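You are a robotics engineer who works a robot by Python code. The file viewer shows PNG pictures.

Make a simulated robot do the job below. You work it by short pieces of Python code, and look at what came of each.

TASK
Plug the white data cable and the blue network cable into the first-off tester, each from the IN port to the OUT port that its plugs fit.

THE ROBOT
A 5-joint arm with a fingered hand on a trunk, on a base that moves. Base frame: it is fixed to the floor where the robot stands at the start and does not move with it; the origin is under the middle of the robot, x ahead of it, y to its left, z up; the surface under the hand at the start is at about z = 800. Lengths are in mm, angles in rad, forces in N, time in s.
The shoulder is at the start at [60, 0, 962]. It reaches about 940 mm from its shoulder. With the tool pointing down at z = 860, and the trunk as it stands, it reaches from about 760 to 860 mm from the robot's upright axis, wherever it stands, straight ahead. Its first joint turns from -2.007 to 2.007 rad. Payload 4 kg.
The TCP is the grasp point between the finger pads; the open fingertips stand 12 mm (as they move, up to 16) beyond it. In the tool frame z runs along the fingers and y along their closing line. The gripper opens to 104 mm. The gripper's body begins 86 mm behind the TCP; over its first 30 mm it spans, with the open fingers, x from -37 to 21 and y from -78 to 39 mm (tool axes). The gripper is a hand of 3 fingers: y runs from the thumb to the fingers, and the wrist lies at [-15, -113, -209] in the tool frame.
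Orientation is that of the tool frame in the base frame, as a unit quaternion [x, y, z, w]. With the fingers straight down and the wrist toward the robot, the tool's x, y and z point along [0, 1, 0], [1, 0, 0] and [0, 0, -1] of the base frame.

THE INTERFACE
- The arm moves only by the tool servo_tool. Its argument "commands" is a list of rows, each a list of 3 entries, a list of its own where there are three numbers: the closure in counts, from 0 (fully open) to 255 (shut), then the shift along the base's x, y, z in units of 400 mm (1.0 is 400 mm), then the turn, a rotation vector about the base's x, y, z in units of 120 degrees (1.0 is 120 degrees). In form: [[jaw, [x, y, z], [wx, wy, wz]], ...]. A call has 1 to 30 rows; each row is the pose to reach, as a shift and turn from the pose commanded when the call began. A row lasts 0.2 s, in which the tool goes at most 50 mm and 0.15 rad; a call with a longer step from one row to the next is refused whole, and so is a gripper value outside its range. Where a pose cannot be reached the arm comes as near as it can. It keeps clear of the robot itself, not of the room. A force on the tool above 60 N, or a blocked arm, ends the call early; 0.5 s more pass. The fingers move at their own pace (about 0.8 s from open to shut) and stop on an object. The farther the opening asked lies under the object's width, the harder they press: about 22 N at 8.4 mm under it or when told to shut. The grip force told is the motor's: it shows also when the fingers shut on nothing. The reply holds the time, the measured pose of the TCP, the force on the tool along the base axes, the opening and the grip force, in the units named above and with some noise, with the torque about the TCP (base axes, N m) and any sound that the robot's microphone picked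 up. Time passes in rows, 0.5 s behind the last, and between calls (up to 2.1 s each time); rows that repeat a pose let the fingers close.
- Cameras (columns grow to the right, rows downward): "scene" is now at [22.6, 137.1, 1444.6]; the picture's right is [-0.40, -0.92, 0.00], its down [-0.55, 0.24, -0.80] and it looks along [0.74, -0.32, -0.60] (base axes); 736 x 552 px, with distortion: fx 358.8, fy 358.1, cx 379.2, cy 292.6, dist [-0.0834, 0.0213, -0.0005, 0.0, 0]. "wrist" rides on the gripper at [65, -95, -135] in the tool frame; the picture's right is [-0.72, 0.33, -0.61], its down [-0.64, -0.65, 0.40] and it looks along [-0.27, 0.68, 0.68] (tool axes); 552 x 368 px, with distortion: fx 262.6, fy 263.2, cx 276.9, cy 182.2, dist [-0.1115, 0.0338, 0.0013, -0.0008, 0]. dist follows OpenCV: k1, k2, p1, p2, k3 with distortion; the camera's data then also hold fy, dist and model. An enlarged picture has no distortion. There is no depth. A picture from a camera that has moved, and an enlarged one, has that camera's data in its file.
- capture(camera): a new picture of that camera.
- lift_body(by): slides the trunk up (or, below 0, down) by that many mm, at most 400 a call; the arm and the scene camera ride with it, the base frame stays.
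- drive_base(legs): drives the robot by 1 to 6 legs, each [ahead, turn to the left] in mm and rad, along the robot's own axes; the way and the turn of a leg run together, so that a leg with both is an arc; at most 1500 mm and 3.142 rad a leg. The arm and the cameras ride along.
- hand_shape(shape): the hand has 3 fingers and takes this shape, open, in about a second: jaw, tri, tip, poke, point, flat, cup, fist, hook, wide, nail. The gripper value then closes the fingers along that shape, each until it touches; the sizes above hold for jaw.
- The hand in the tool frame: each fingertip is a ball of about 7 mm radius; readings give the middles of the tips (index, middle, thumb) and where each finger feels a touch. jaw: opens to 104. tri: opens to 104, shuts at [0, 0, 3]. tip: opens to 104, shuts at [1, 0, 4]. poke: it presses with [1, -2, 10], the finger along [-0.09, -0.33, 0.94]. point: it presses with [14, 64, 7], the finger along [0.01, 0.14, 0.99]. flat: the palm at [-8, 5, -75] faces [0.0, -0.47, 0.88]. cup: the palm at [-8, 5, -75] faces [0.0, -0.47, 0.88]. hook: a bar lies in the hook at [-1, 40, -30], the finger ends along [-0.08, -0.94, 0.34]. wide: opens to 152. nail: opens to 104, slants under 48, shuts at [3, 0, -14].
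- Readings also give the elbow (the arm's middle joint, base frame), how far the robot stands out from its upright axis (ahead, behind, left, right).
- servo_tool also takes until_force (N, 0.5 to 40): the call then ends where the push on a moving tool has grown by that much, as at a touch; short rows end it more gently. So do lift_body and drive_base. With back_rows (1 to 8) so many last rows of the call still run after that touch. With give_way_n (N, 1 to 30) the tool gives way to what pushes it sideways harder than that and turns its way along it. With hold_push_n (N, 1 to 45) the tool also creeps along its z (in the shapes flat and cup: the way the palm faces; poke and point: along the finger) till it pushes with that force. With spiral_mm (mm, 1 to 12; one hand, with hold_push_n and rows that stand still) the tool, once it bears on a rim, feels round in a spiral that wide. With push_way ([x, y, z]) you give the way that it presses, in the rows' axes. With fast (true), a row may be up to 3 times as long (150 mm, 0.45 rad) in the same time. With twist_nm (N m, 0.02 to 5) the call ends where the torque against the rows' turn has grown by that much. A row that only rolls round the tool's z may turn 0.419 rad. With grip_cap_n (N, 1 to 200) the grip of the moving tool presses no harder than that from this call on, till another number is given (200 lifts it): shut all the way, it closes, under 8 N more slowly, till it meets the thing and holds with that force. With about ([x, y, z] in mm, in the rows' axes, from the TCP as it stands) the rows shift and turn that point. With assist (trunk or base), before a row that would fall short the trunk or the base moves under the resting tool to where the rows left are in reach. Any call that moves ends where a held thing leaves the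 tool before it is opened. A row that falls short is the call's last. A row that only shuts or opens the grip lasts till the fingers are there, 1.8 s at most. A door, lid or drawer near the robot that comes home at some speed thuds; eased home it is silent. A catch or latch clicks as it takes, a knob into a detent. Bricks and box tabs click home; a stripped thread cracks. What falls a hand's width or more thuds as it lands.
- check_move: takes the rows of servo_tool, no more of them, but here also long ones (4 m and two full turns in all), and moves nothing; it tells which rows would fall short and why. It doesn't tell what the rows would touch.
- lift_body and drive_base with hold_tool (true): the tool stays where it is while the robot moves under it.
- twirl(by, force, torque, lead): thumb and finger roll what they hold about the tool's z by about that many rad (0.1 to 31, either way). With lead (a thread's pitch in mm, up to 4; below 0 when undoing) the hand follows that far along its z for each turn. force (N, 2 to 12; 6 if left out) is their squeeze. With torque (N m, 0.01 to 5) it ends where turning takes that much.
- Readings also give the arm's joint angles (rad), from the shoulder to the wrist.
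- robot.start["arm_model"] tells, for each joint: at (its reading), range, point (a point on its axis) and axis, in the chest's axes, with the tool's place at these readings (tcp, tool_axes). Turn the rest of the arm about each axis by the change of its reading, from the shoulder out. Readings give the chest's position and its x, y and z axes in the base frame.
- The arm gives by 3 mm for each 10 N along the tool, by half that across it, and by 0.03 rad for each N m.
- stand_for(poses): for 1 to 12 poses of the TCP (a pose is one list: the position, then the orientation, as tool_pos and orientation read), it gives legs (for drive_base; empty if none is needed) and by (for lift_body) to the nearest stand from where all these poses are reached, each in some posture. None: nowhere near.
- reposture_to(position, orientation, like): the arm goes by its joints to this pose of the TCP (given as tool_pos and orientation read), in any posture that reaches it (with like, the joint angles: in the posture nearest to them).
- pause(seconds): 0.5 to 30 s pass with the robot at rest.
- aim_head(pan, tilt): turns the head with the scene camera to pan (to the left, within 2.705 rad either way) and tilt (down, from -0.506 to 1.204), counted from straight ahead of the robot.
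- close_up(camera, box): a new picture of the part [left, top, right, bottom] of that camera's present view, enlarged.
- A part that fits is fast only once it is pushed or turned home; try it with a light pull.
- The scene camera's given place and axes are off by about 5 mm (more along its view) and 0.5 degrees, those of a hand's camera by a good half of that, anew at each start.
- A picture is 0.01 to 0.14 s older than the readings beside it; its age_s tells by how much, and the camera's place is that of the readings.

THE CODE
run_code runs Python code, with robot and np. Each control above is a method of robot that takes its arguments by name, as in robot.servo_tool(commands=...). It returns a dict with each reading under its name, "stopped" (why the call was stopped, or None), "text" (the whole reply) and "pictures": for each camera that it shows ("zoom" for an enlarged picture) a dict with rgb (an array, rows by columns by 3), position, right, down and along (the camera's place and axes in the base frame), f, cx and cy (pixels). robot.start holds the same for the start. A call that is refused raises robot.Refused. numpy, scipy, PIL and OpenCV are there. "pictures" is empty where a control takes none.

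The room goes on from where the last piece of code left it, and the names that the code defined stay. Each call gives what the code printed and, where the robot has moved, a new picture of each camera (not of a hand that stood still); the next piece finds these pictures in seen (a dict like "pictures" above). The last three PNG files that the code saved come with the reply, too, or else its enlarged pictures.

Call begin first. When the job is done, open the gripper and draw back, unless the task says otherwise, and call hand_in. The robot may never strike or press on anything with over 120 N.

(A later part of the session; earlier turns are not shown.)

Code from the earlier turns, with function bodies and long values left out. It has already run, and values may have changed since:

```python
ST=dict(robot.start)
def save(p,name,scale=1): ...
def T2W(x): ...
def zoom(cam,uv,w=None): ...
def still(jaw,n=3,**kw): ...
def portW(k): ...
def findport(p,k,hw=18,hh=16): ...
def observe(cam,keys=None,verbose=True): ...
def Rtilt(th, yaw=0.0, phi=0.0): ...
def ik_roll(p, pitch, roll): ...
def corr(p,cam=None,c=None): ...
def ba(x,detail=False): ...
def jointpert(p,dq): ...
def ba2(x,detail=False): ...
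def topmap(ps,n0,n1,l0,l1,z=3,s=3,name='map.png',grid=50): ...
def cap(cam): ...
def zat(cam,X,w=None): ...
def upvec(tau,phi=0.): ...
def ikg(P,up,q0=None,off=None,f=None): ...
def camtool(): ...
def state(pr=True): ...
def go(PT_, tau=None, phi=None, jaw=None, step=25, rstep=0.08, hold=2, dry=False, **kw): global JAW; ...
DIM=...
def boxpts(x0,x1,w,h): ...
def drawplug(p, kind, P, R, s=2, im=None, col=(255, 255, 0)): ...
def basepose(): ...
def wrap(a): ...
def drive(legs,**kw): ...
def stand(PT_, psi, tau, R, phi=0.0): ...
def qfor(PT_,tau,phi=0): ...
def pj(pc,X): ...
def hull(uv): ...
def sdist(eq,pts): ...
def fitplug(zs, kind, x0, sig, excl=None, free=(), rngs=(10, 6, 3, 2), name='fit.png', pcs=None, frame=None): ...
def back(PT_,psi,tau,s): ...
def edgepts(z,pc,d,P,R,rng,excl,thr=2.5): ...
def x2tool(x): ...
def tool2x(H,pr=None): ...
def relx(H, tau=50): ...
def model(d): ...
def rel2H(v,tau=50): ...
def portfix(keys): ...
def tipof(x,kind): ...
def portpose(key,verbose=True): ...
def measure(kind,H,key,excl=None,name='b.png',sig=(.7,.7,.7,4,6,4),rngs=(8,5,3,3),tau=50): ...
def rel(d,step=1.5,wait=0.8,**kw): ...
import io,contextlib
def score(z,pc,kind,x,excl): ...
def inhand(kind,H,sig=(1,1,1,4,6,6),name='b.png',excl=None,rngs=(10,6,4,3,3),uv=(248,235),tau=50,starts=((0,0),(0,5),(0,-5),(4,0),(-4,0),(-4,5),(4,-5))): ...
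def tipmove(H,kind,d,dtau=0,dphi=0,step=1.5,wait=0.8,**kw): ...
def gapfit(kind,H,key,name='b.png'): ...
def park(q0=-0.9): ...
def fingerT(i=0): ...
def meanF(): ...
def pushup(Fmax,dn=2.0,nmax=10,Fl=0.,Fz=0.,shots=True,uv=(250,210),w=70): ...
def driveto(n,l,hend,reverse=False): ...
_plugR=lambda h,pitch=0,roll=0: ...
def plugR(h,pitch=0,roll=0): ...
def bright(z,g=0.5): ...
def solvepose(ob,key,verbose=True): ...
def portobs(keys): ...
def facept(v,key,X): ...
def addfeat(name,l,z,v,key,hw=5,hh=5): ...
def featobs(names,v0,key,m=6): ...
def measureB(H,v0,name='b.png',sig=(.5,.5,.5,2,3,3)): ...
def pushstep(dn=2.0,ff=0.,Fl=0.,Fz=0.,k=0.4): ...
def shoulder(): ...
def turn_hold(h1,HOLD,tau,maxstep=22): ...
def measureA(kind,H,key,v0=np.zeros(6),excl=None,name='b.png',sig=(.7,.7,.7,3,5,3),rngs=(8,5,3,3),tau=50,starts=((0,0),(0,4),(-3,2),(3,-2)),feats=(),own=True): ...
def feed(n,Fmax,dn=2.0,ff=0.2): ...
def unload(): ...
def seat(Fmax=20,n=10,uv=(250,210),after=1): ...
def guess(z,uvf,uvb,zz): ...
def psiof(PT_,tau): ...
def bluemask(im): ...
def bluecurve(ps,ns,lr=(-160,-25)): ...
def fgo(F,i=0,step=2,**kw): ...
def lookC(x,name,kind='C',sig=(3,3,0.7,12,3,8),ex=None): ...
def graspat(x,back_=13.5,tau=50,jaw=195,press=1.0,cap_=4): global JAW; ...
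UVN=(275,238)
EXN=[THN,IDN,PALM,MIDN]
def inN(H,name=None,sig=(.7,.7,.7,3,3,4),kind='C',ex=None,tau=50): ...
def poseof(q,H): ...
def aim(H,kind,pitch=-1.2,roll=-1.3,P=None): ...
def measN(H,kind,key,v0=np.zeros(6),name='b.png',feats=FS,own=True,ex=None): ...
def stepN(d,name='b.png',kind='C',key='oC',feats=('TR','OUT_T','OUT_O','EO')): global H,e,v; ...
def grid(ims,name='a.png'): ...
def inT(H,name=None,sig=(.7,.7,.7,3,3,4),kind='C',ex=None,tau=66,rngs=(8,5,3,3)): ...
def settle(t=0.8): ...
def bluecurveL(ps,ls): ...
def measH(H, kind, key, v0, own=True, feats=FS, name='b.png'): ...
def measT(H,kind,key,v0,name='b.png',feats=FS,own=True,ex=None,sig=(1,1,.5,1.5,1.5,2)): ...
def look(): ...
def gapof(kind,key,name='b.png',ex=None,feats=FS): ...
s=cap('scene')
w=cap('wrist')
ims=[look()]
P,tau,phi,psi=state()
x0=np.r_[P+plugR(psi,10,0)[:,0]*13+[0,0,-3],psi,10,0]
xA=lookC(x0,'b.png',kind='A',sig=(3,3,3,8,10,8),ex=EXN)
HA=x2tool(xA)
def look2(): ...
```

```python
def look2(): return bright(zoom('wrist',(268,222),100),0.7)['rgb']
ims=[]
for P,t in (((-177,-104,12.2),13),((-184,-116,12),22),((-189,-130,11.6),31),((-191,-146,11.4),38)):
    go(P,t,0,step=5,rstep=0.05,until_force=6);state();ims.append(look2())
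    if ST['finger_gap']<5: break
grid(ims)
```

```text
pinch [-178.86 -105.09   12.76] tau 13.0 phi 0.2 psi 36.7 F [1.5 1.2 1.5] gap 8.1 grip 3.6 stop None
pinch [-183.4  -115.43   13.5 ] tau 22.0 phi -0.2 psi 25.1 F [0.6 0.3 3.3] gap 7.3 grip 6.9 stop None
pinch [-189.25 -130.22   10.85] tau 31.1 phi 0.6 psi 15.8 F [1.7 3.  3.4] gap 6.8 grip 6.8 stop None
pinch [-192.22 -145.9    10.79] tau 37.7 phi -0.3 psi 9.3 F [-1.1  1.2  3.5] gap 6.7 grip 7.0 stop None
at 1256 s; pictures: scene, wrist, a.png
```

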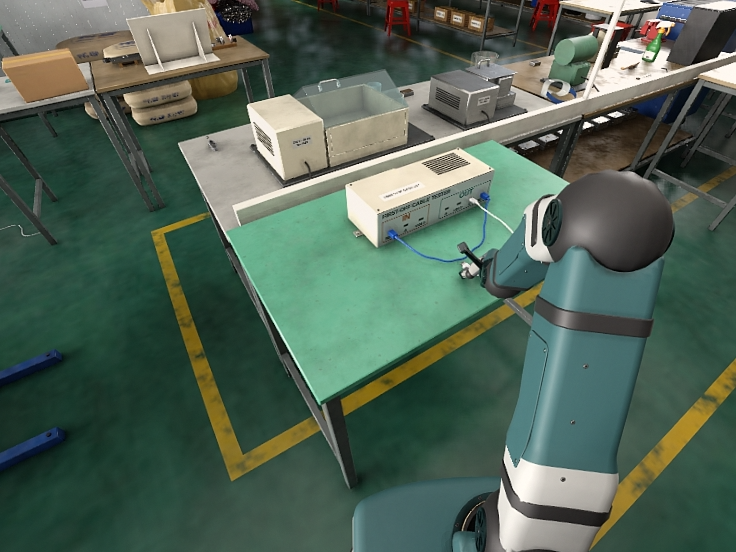

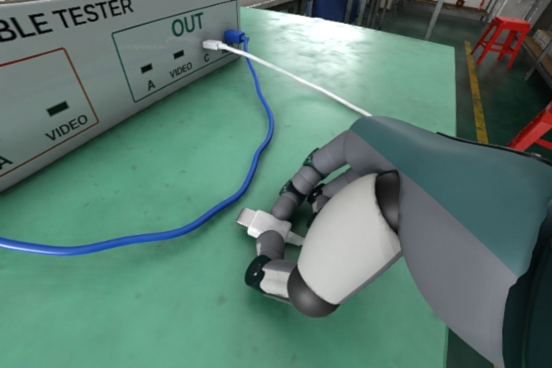

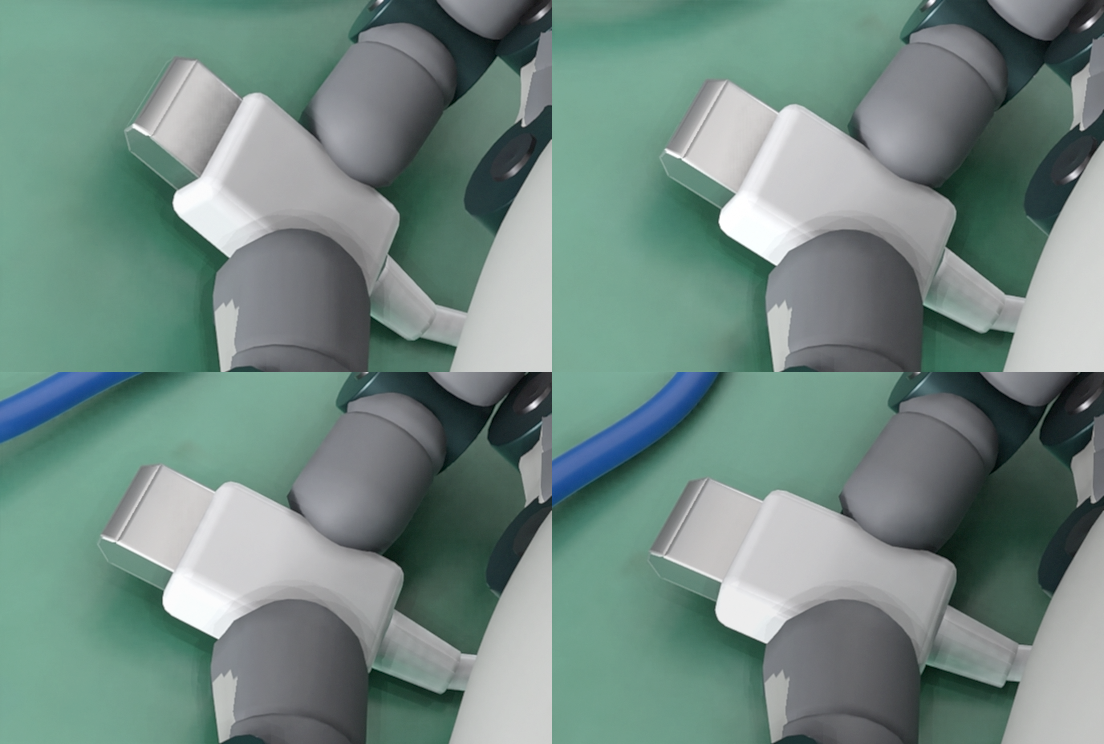

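```python
P,tau,phi,psi=state()
x0=np.r_[P+plugR(psi,5,0)[:,0]*17+[0,0,-5],psi,5,0]
xA=lookC(x0,'b.png',kind='A',sig=(3,3,3,8,10,8),ex=EXN)
HA=x2tool(xA);print(relx(HA,tau).round(2), ST['fingertips'],ST.get('touch'))
w=cap('wrist')
topmap([w],-230,-90,-240,-80,z=3,s=6,name='c.png',grid=10);
```

```text
pinch [-192.22 -145.9    10.79] tau 37.7 phi -0.3 psi 9.3 F [-1.1  1.2  3.5] gap 6.7 grip 7.0 stop None
[111, 110, 110, 109, 109]
fit [-174.71 -141.35    6.58   -0.2    -3.9   -22.84] sd [0.11 0.16 0.25 0.21 0.26 0.57] med res 0.88 175
[ 18.03   1.63  -4.21  -9.55  -3.85 -23.13] [[4.1, 9.8, -11.7], [-7.9, -2.2, -58.5], [3.9, -15.3, -14.2]] [[2.4, 5.8, -9.5], None, [2.1, -10.2, -11.2]]
at 1256 s; pictures: b0.png, c.png
```

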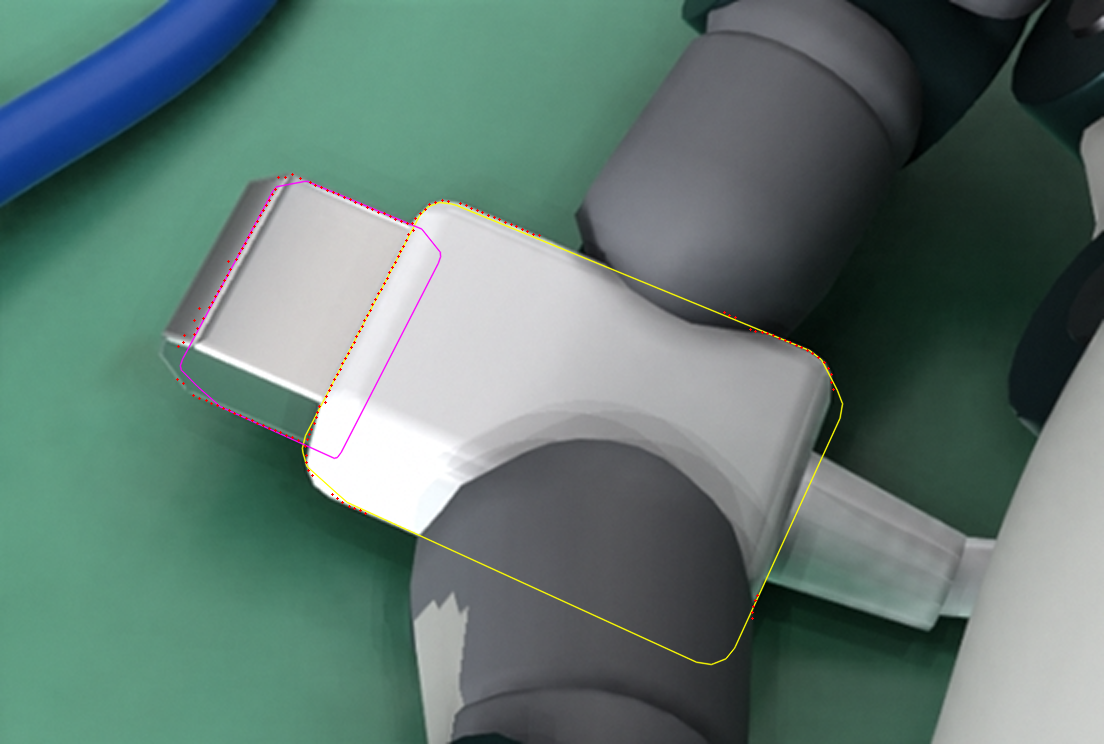

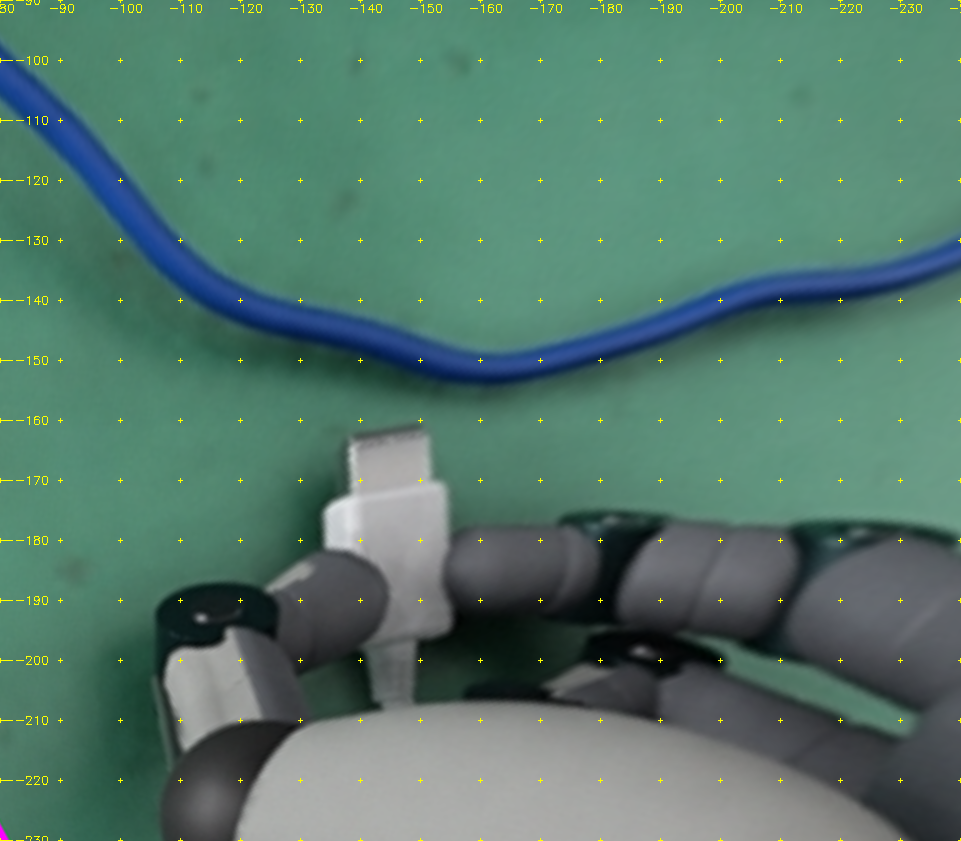

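```python
z=zat('wrist',T2W([-182,-143,6]));pc=corr(z);c=[]
for dp in (0,4,8,12):
  for h in (2,7):
    with contextlib.redirect_stdout(io.StringIO()): y=fitplug([z],'A',np.array([-174,-142,4.2+dp*0.42,h,dp,0]),np.array([2,2,1,4,3,2]),name=None,rngs=(16,10,6,3,2),excl=[EXN])
    c.append((score(z,pc,'A',y,EXN),y));print(int(c[-1][0]),y.round(1))
c.sort(key=lambda t:-t[0]);xA=fitplug([z],'A',c[0][1],np.array([2,2,1,4,3,2]),name='b.png',rngs=(3,2),excl=[EXN])
HA=x2tool(xA);print(relx(HA,tau).round(2))
```

```text
80 [-174.4 -141.9    5.9    3.5    1.8   -5.4]
79 [-174.5 -141.8    6.1    3.6    2.    -5. ]
79 [-174.7 -141.3    6.8    3.4    1.9   -3.3]
80 [-174.6 -141.6    6.3    3.4    1.8   -4.7]
150 [-174.6 -140.2    8.6    9.2   10.2    0.6]
151 [-174.6 -140.2    8.6    9.2   10.3    0.6]
151 [-174.6 -140.2    8.6    9.3   10.3    0.7]
151 [-174.6 -140.2    8.6    9.3   10.3    0.7]
fit [-174.63 -140.2     8.62    9.28   10.28    0.81] sd [0.05 0.08 0.12 0.22 0.31 0.49] med res 0.44 182
[18.28  2.76 -2.18 -0.01 10.28  0.5 ]
at 1256 s; pictures: b0.png
```

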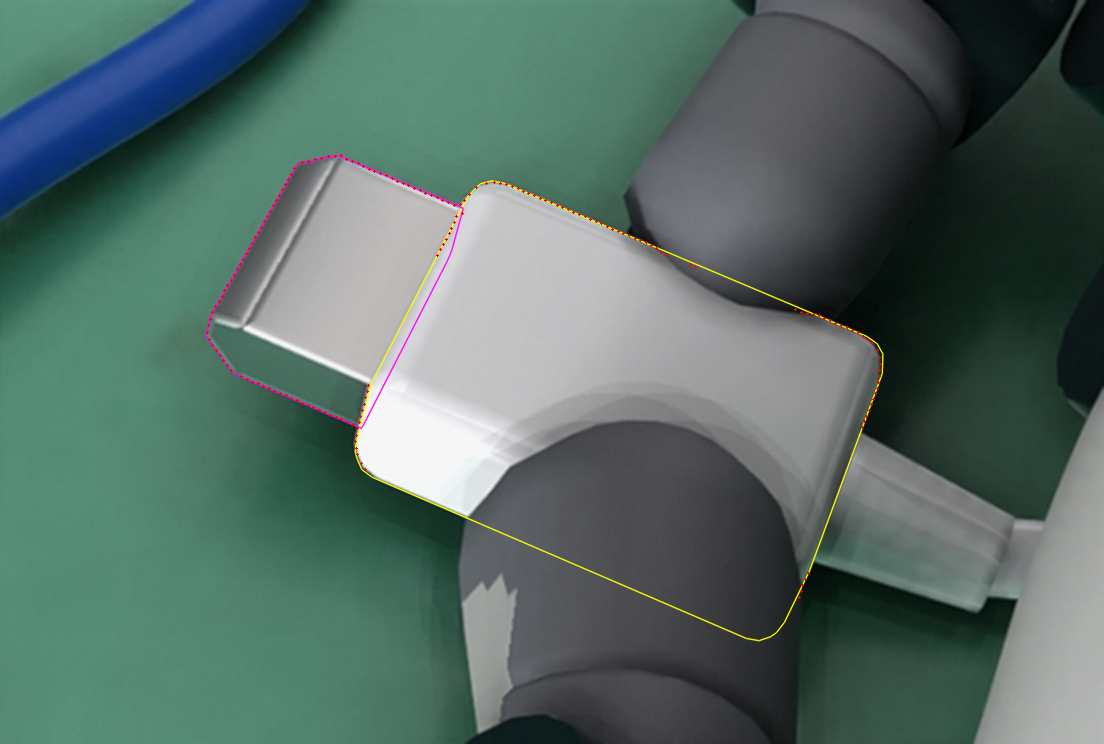

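```python
ims=[]
rel([0,0,8],step=2);ims.append(look2())
go((-180,-157,19.5),38,0,step=4,until_force=4);state();ims.append(look2())
go((-163.5,-165,19.5),38,0,step=4,until_force=4);settle(0.6);state();ims.append(look2())
grid(ims)
HA,xA,z=inN(HA,'b.png',kind='A',tau=38);print(xA.round(2))
```

```text
pinch [-190.04 -146.88   18.36] tau 37.7 phi -0.3 psi 9.3 F [0.  0.1 0.1] gap 7.6 grip 2.8 stop None
   mean F [ 0.16 -0.09  0.09] torque [0.0, 0.03, -0.02] touch [[0.8, 5.6, -10.6], None, [2.3, -9.8, -10.2]]
pinch [-180.37 -156.27   19.07] tau 38.1 phi 0.2 psi 9.3 F [-0.2 -0.2  0.1] gap 7.6 grip 3.3 stop None
pinch [-162.18 -165.16   19.01] tau 38.2 phi 0.1 psi 9.6 F [ 0.3  0.  -0.3] gap 7.6 grip 2.8 stop None
fit [-145.3  -160.26   17.49    8.25   15.59    2.44] sd [0.06 0.08 0.13 0.18 0.27 0.52] med res 0.42 187
in hand [17.47  1.98 -1.63 -1.45 15.28  2.38] scores [150, 150, 150, 150, 150]
[-145.28 -160.28   17.45    8.19   15.51    2.31]
at 1261 s; pictures: scene, wrist, a.png, b0.png
```

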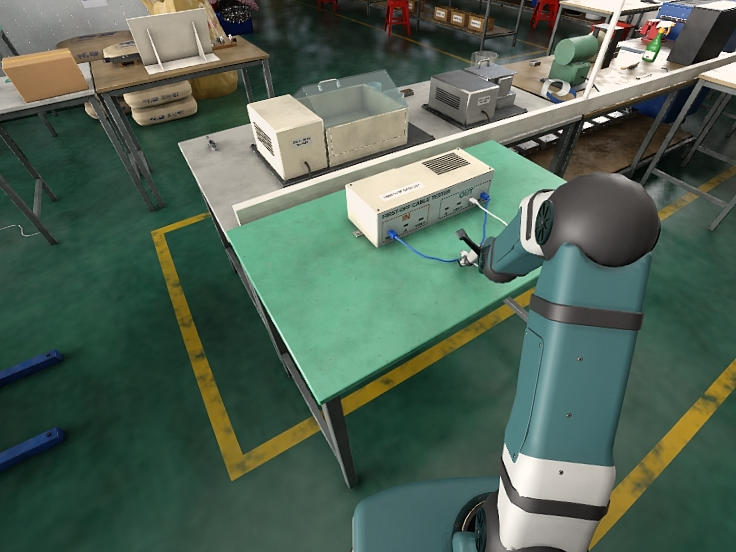

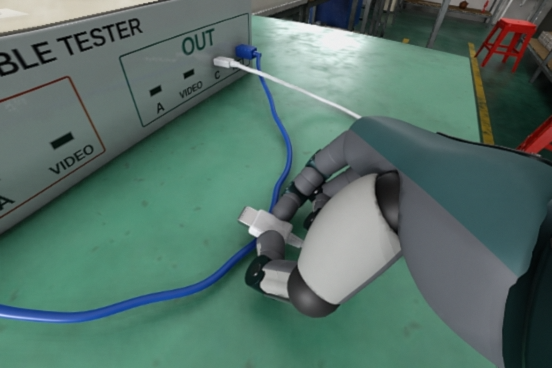

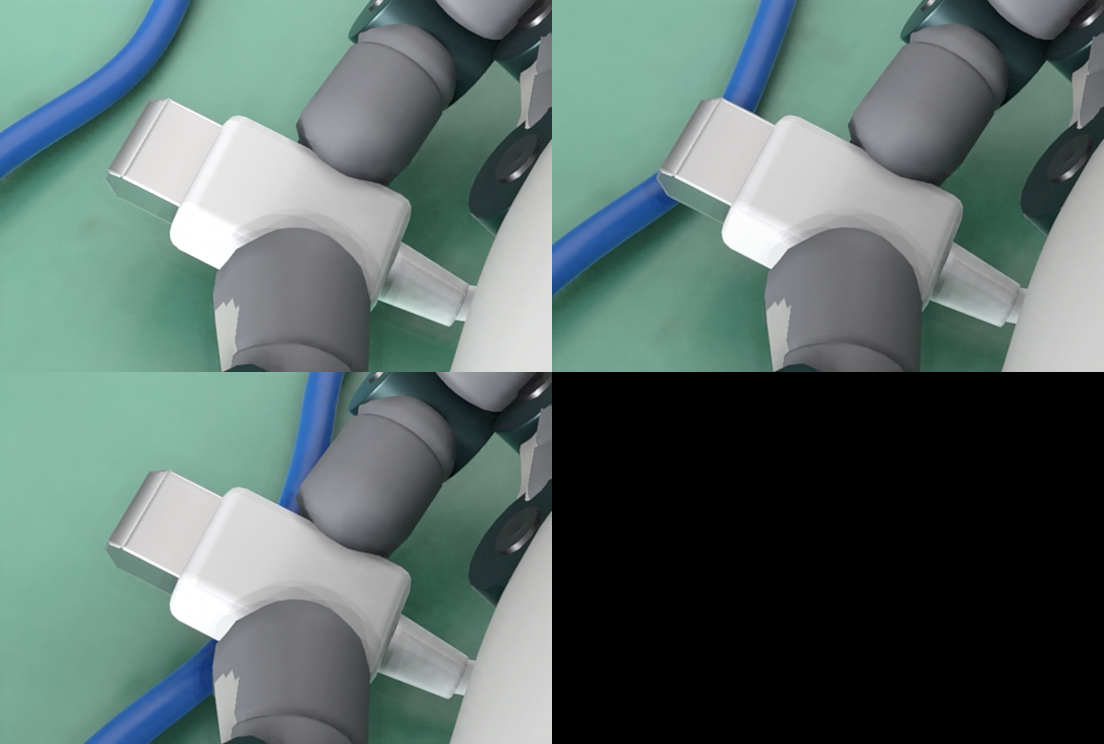

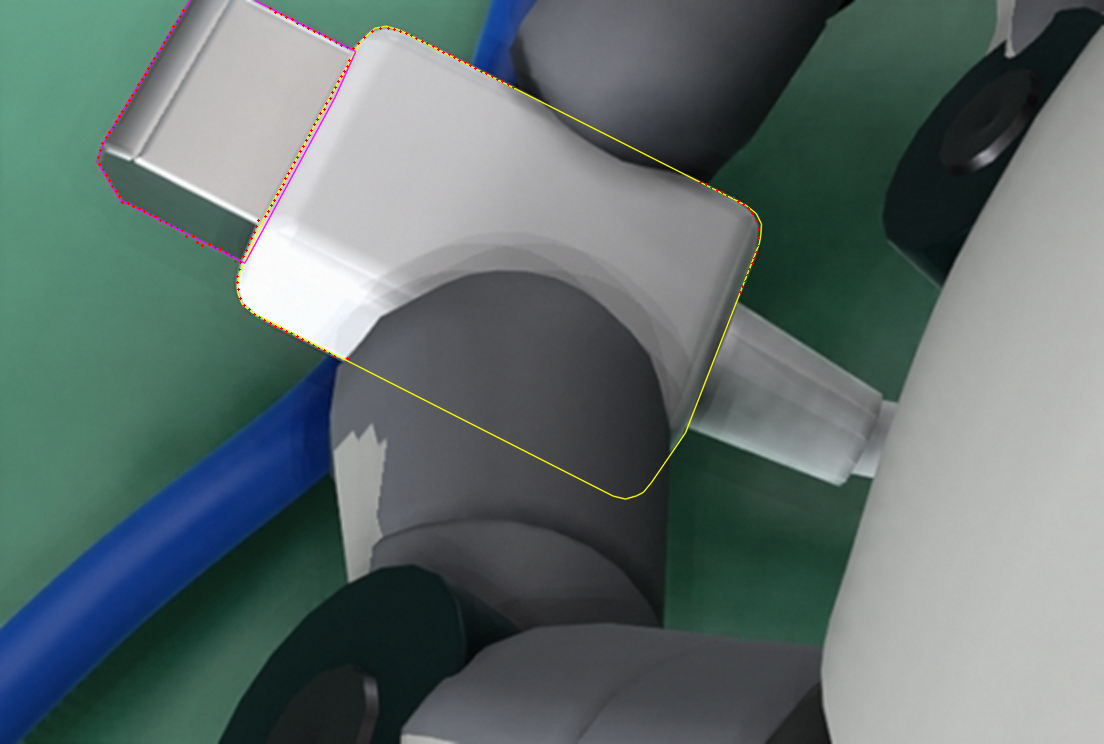

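```python
w=cap('wrist');topmap([w],-200,-110,-220,-100,z=2.7,s=8,name='c.png',grid=10);
ims=[]
rel([-0.5,0,-3.5],step=1.2,until_force=2.5);ims.append(look2())
rel([0,0,-2.5],step=1.0,until_force=2);ims.append(look2())
grid(ims)
HA,xA,z=inN(HA,'b.png',kind='A',tau=38);print(xA.round(2))
```

```text
pinch [-164.71 -165.11   16.24] tau 38.2 phi 0.0 psi 9.6 F [ 0.8 -0.2  0.4] gap 7.8 grip 3.4 stop None
   mean F [0.35 0.06 0.22] torque [-0.01, 0.01, -0.03] touch [[0.6, 5.5, -8.8], None, [2.1, -10.9, -12.1]]
pinch [-163.8  -165.23   13.29] tau 38.1 phi -0.0 psi 9.5 F [ 0.4 -0.5  0.4] gap 7.8 grip 2.8 stop None
   mean F [0.18 0.01 0.2 ] torque [-0.01, 0.0, 0.0] touch [[1.2, 4.3, -9.4], None, [2.0, -11.0, -12.9]]
fit [-146.95 -159.67   11.31    9.06   14.31   -0.6 ] sd [0.05 0.07 0.12 0.17 0.25 0.54] med res 0.37 206
in hand [17.52  2.72 -1.99 -0.43 14.2  -0.49] scores [172, 171, 171, 171, 51]
[-146.96 -159.66   11.34    9.05   14.31   -0.46]
at 1265 s; pictures: scene, wrist, c.png, a.png, b0.png
```

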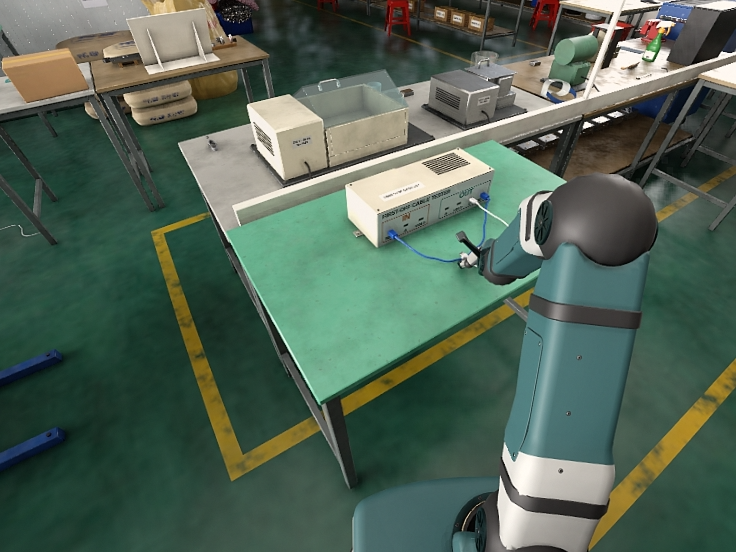

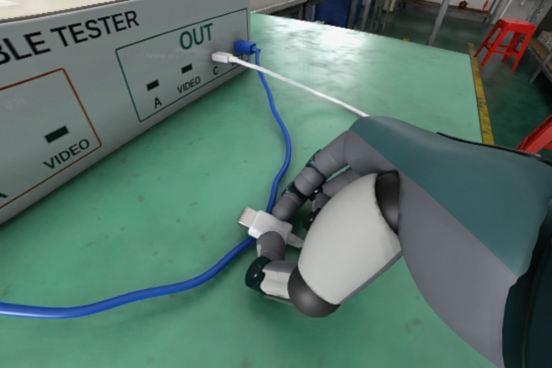

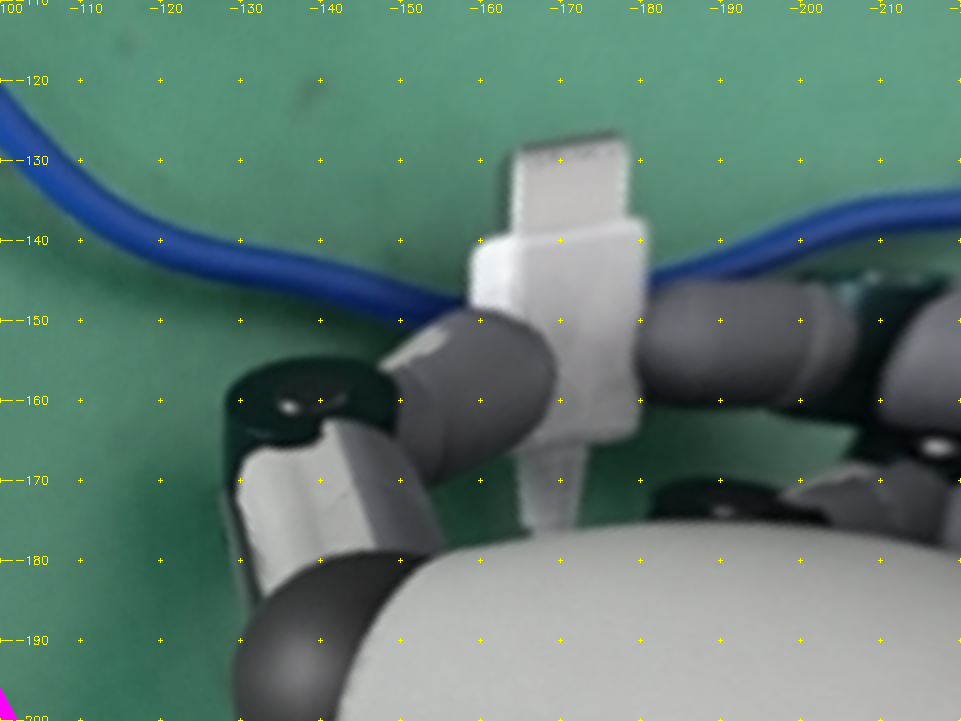

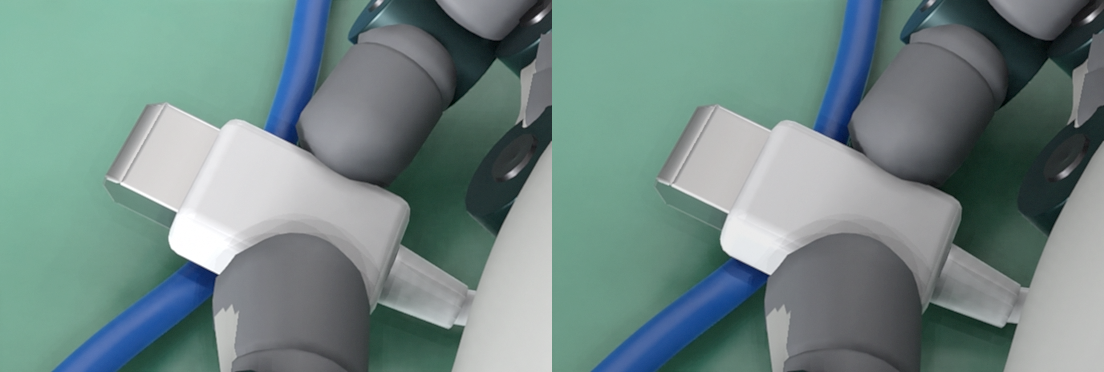

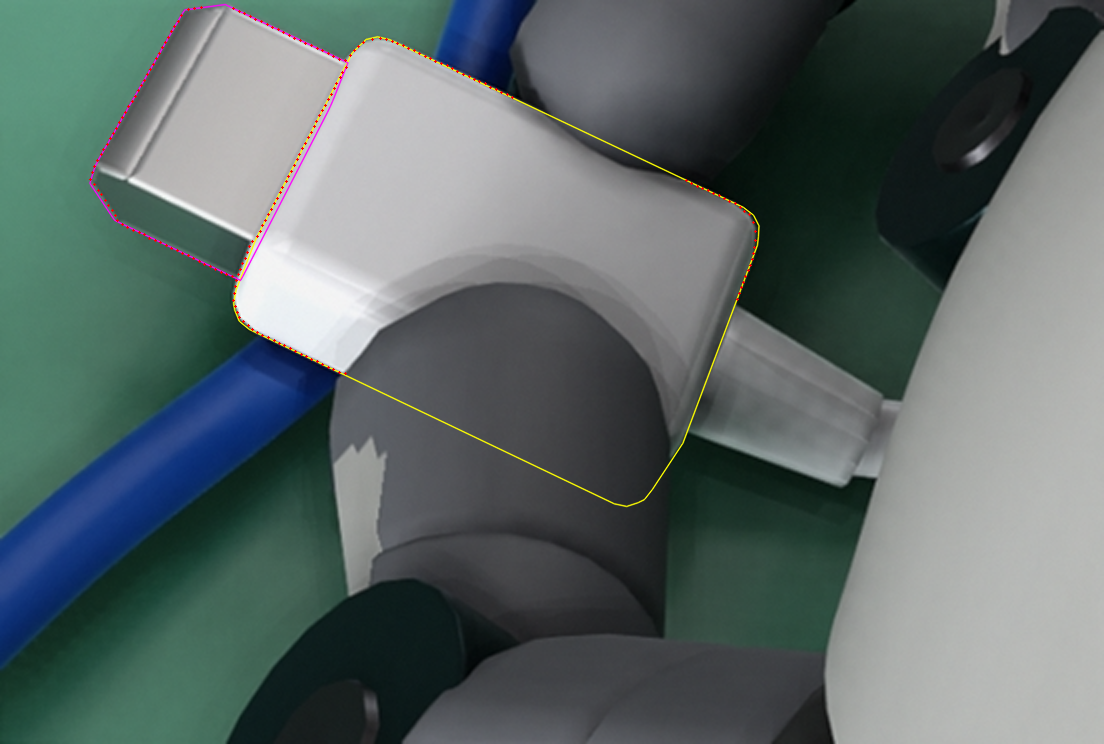

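```python
ims=[]
rel([0,0,1.5],step=1.5,wait=0)
rel([3,0,0],step=1.5,wait=0,until_force=3)
rel([0,0,-1.7],step=1.0,until_force=2);ims.append(look2())
HA,xA,z=inN(HA,None,kind='A',tau=38);print(xA.round(2))
w=cap('wrist');topmap([w],-200,-110,-220,-100,z=2.7,s=8,name='c.png',grid=10);
grid(ims)
```

```text
pinch [-165.2  -164.65   14.88] tau 38.2 phi -0.1 psi 9.5 F [-0.5 -0.  -0.2] gap 7.8 grip 3.4 stop None
pinch [-161.92 -163.75   14.44] tau 38.2 phi -0.1 psi 9.6 F [-0.3  0.7  0.1] gap 7.8 grip 3.5 stop None
pinch [-160.71 -165.47   14.12] tau 38.3 phi -0.1 psi 9.6 F [-0.1 -0.   0.6] gap 7.8 grip 3.2 stop None
   mean F [-0.04  0.19  0.3 ] torque [-0.01, -0.01, 0.0] touch [[1.0, 5.2, -9.1], None, [2.2, -10.4, -11.9]]
in hand [17.53  2.7  -2.06 -0.35 14.15 -0.72] scores [172, 172, 172, 172, 171]
[-143.87 -159.88   12.16    9.24   14.48   -0.58]
at 1269 s; pictures: scene, wrist, c.png, a.png
```

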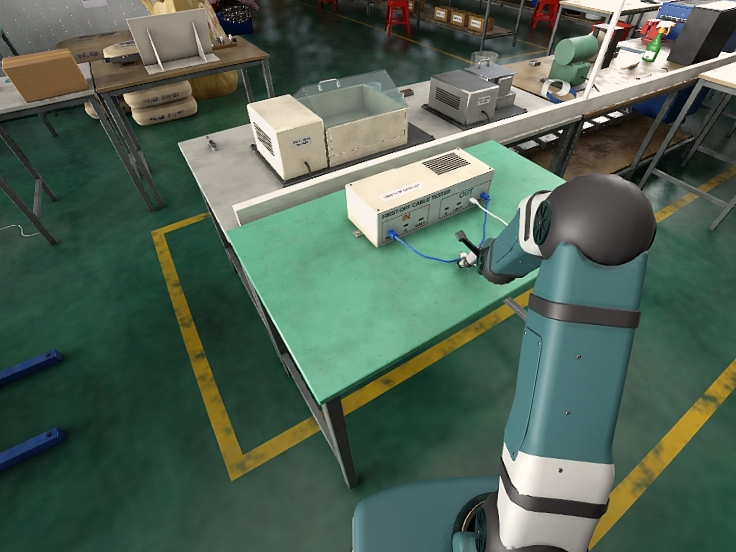

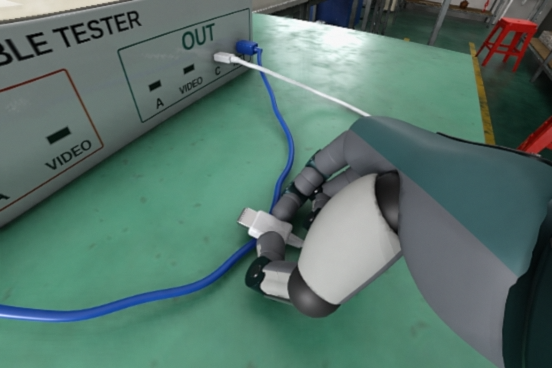

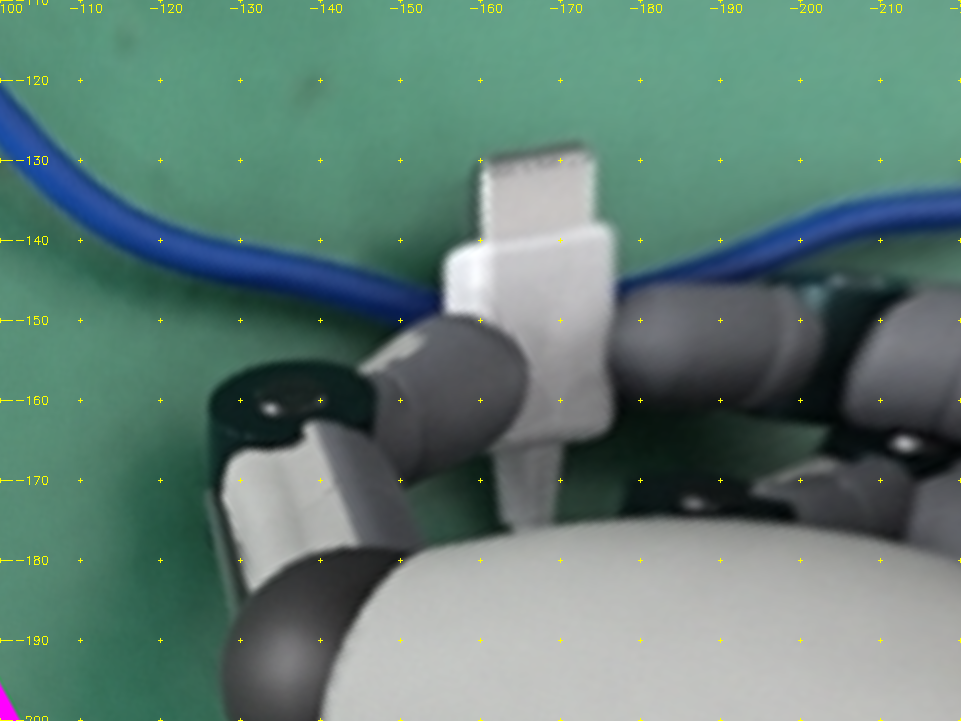

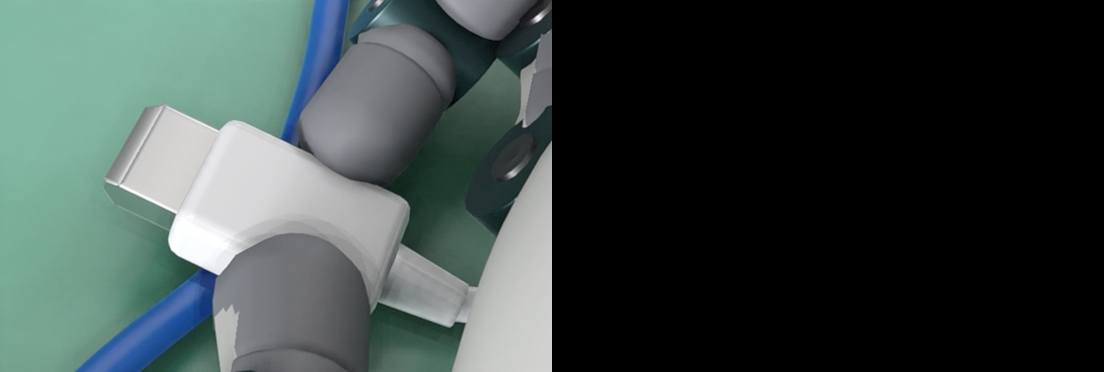

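```python
ims=[]
rel([0,0,-1.2],step=1.0,until_force=2,wait=0.5)
for j in (232,222,205):
    still(j,3);JAW=j;state();ims.append(look2())
rel([0,0,14],step=3,wait=0.5);ims.append(look2())
grid(ims)
xA=lookC(np.r_[-144,-160,10,9,8,0],'b.png',kind='A',sig=(2,2,1.5,6,4,4))
```

```text
pinch [-161.77 -164.86   13.39] tau 38.3 phi -0.1 psi 9.6 F [0.3 0.  1.5] gap 7.9 grip 2.9 stop None
   mean F [0.1  0.27 1.95] torque [-0.02, 0.01, 0.02] touch [[1.3, 4.8, -9.6], None, [2.1, -11.4, -12.0]]
pinch [-161.79 -164.75   13.18] tau 38.3 phi -0.1 psi 9.6 F [-0.1  0.2  0.2] gap 9.0 grip 0.1 stop None
pinch [-161.64 -164.8    12.99] tau 38.3 phi -0.1 psi 9.6 F [-0.5 -0.  -0.2] gap 15.2 grip 5.8 stop None
pinch [-161.64 -164.8    13.09] tau 38.3 phi -0.1 psi 9.6 F [0.6 0.5 0.3] gap 20.1 grip 0.0 stop None
pinch [-162.54 -165.54   26.26] tau 38.2 phi -0.0 psi 9.6 F [-1.4  0.4  0.2] gap 20.1 grip 0.2 stop None
   mean F [-0.1  -0.14  0.21] torque [0.0, -0.02, -0.01] touch [[1.3, 9.5, -15.5], None, [5.0, -9.5, -11.3]]
[42, 40, 33, 19, 14]
fit [-145.85 -154.72   11.29   21.17    6.09  -10.07] sd [0.09 0.13 0.25 0.42 0.7  2.37] med res 2.46 114
at 1277 s; pictures: scene, wrist, a.png, b0.png
```

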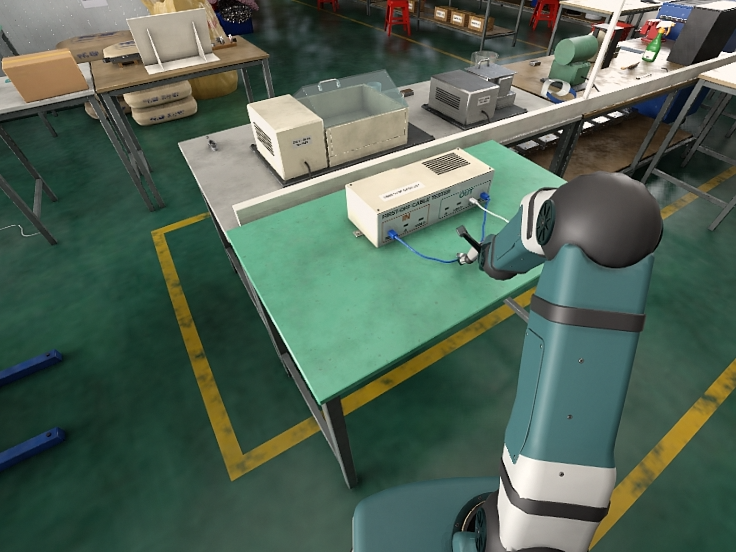

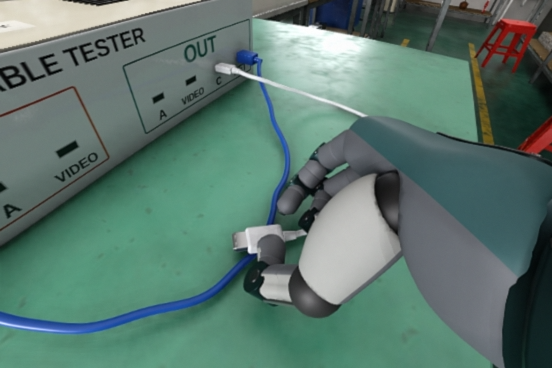

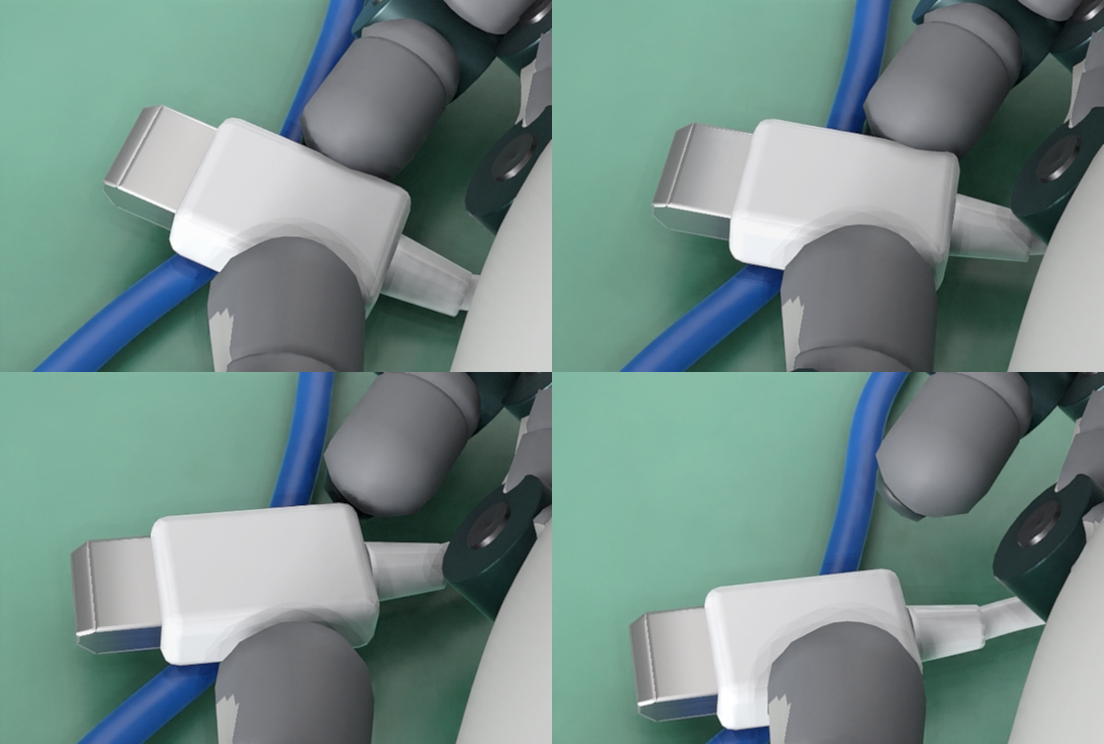

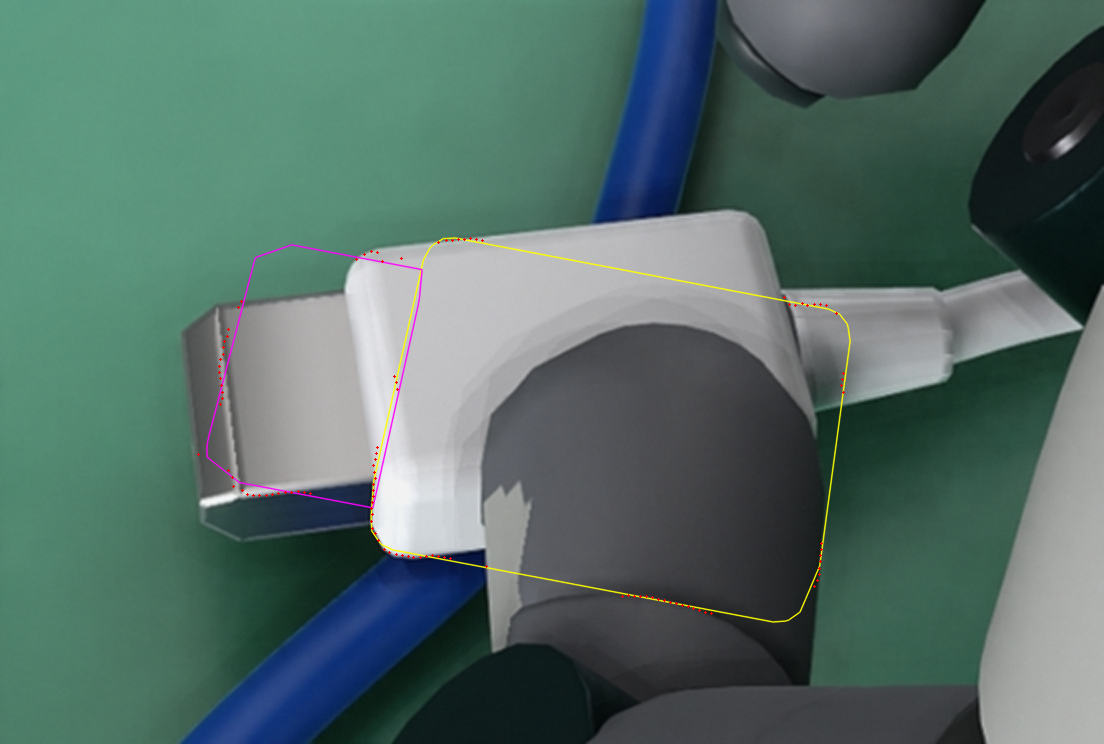

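```python
go((-175,-180,58),40,0,step=10);settle(0.5);state()
z=zat('wrist',T2W([-152,-160,8]));save(bright(z,0.8),'a.png',1.5)
xA=lookC(np.r_[-146,-152,10,40,6,0],'b.png',kind='A',sig=(3,3,1.5,8,5,5))
s=cap('scene');topmap([s],-320,20,-420,20,z=3,s=2.4,name='c.png');
```

```text
pinch [-173.34 -179.28   57.53] tau 39.8 phi -0.3 psi 6.8 F [ 0.4 -0.9  1. ] gap 20.1 grip 0.1 stop None
[130, 129, 129, 107, 33]
fit [-143.79 -154.04    9.52   40.78    4.49   -3.99] sd [0.11 0.09 0.27 0.41 0.77 1.74] med res 0.36 166
at 1279 s; pictures: scene, wrist, a.png, b0.png, c.png
```

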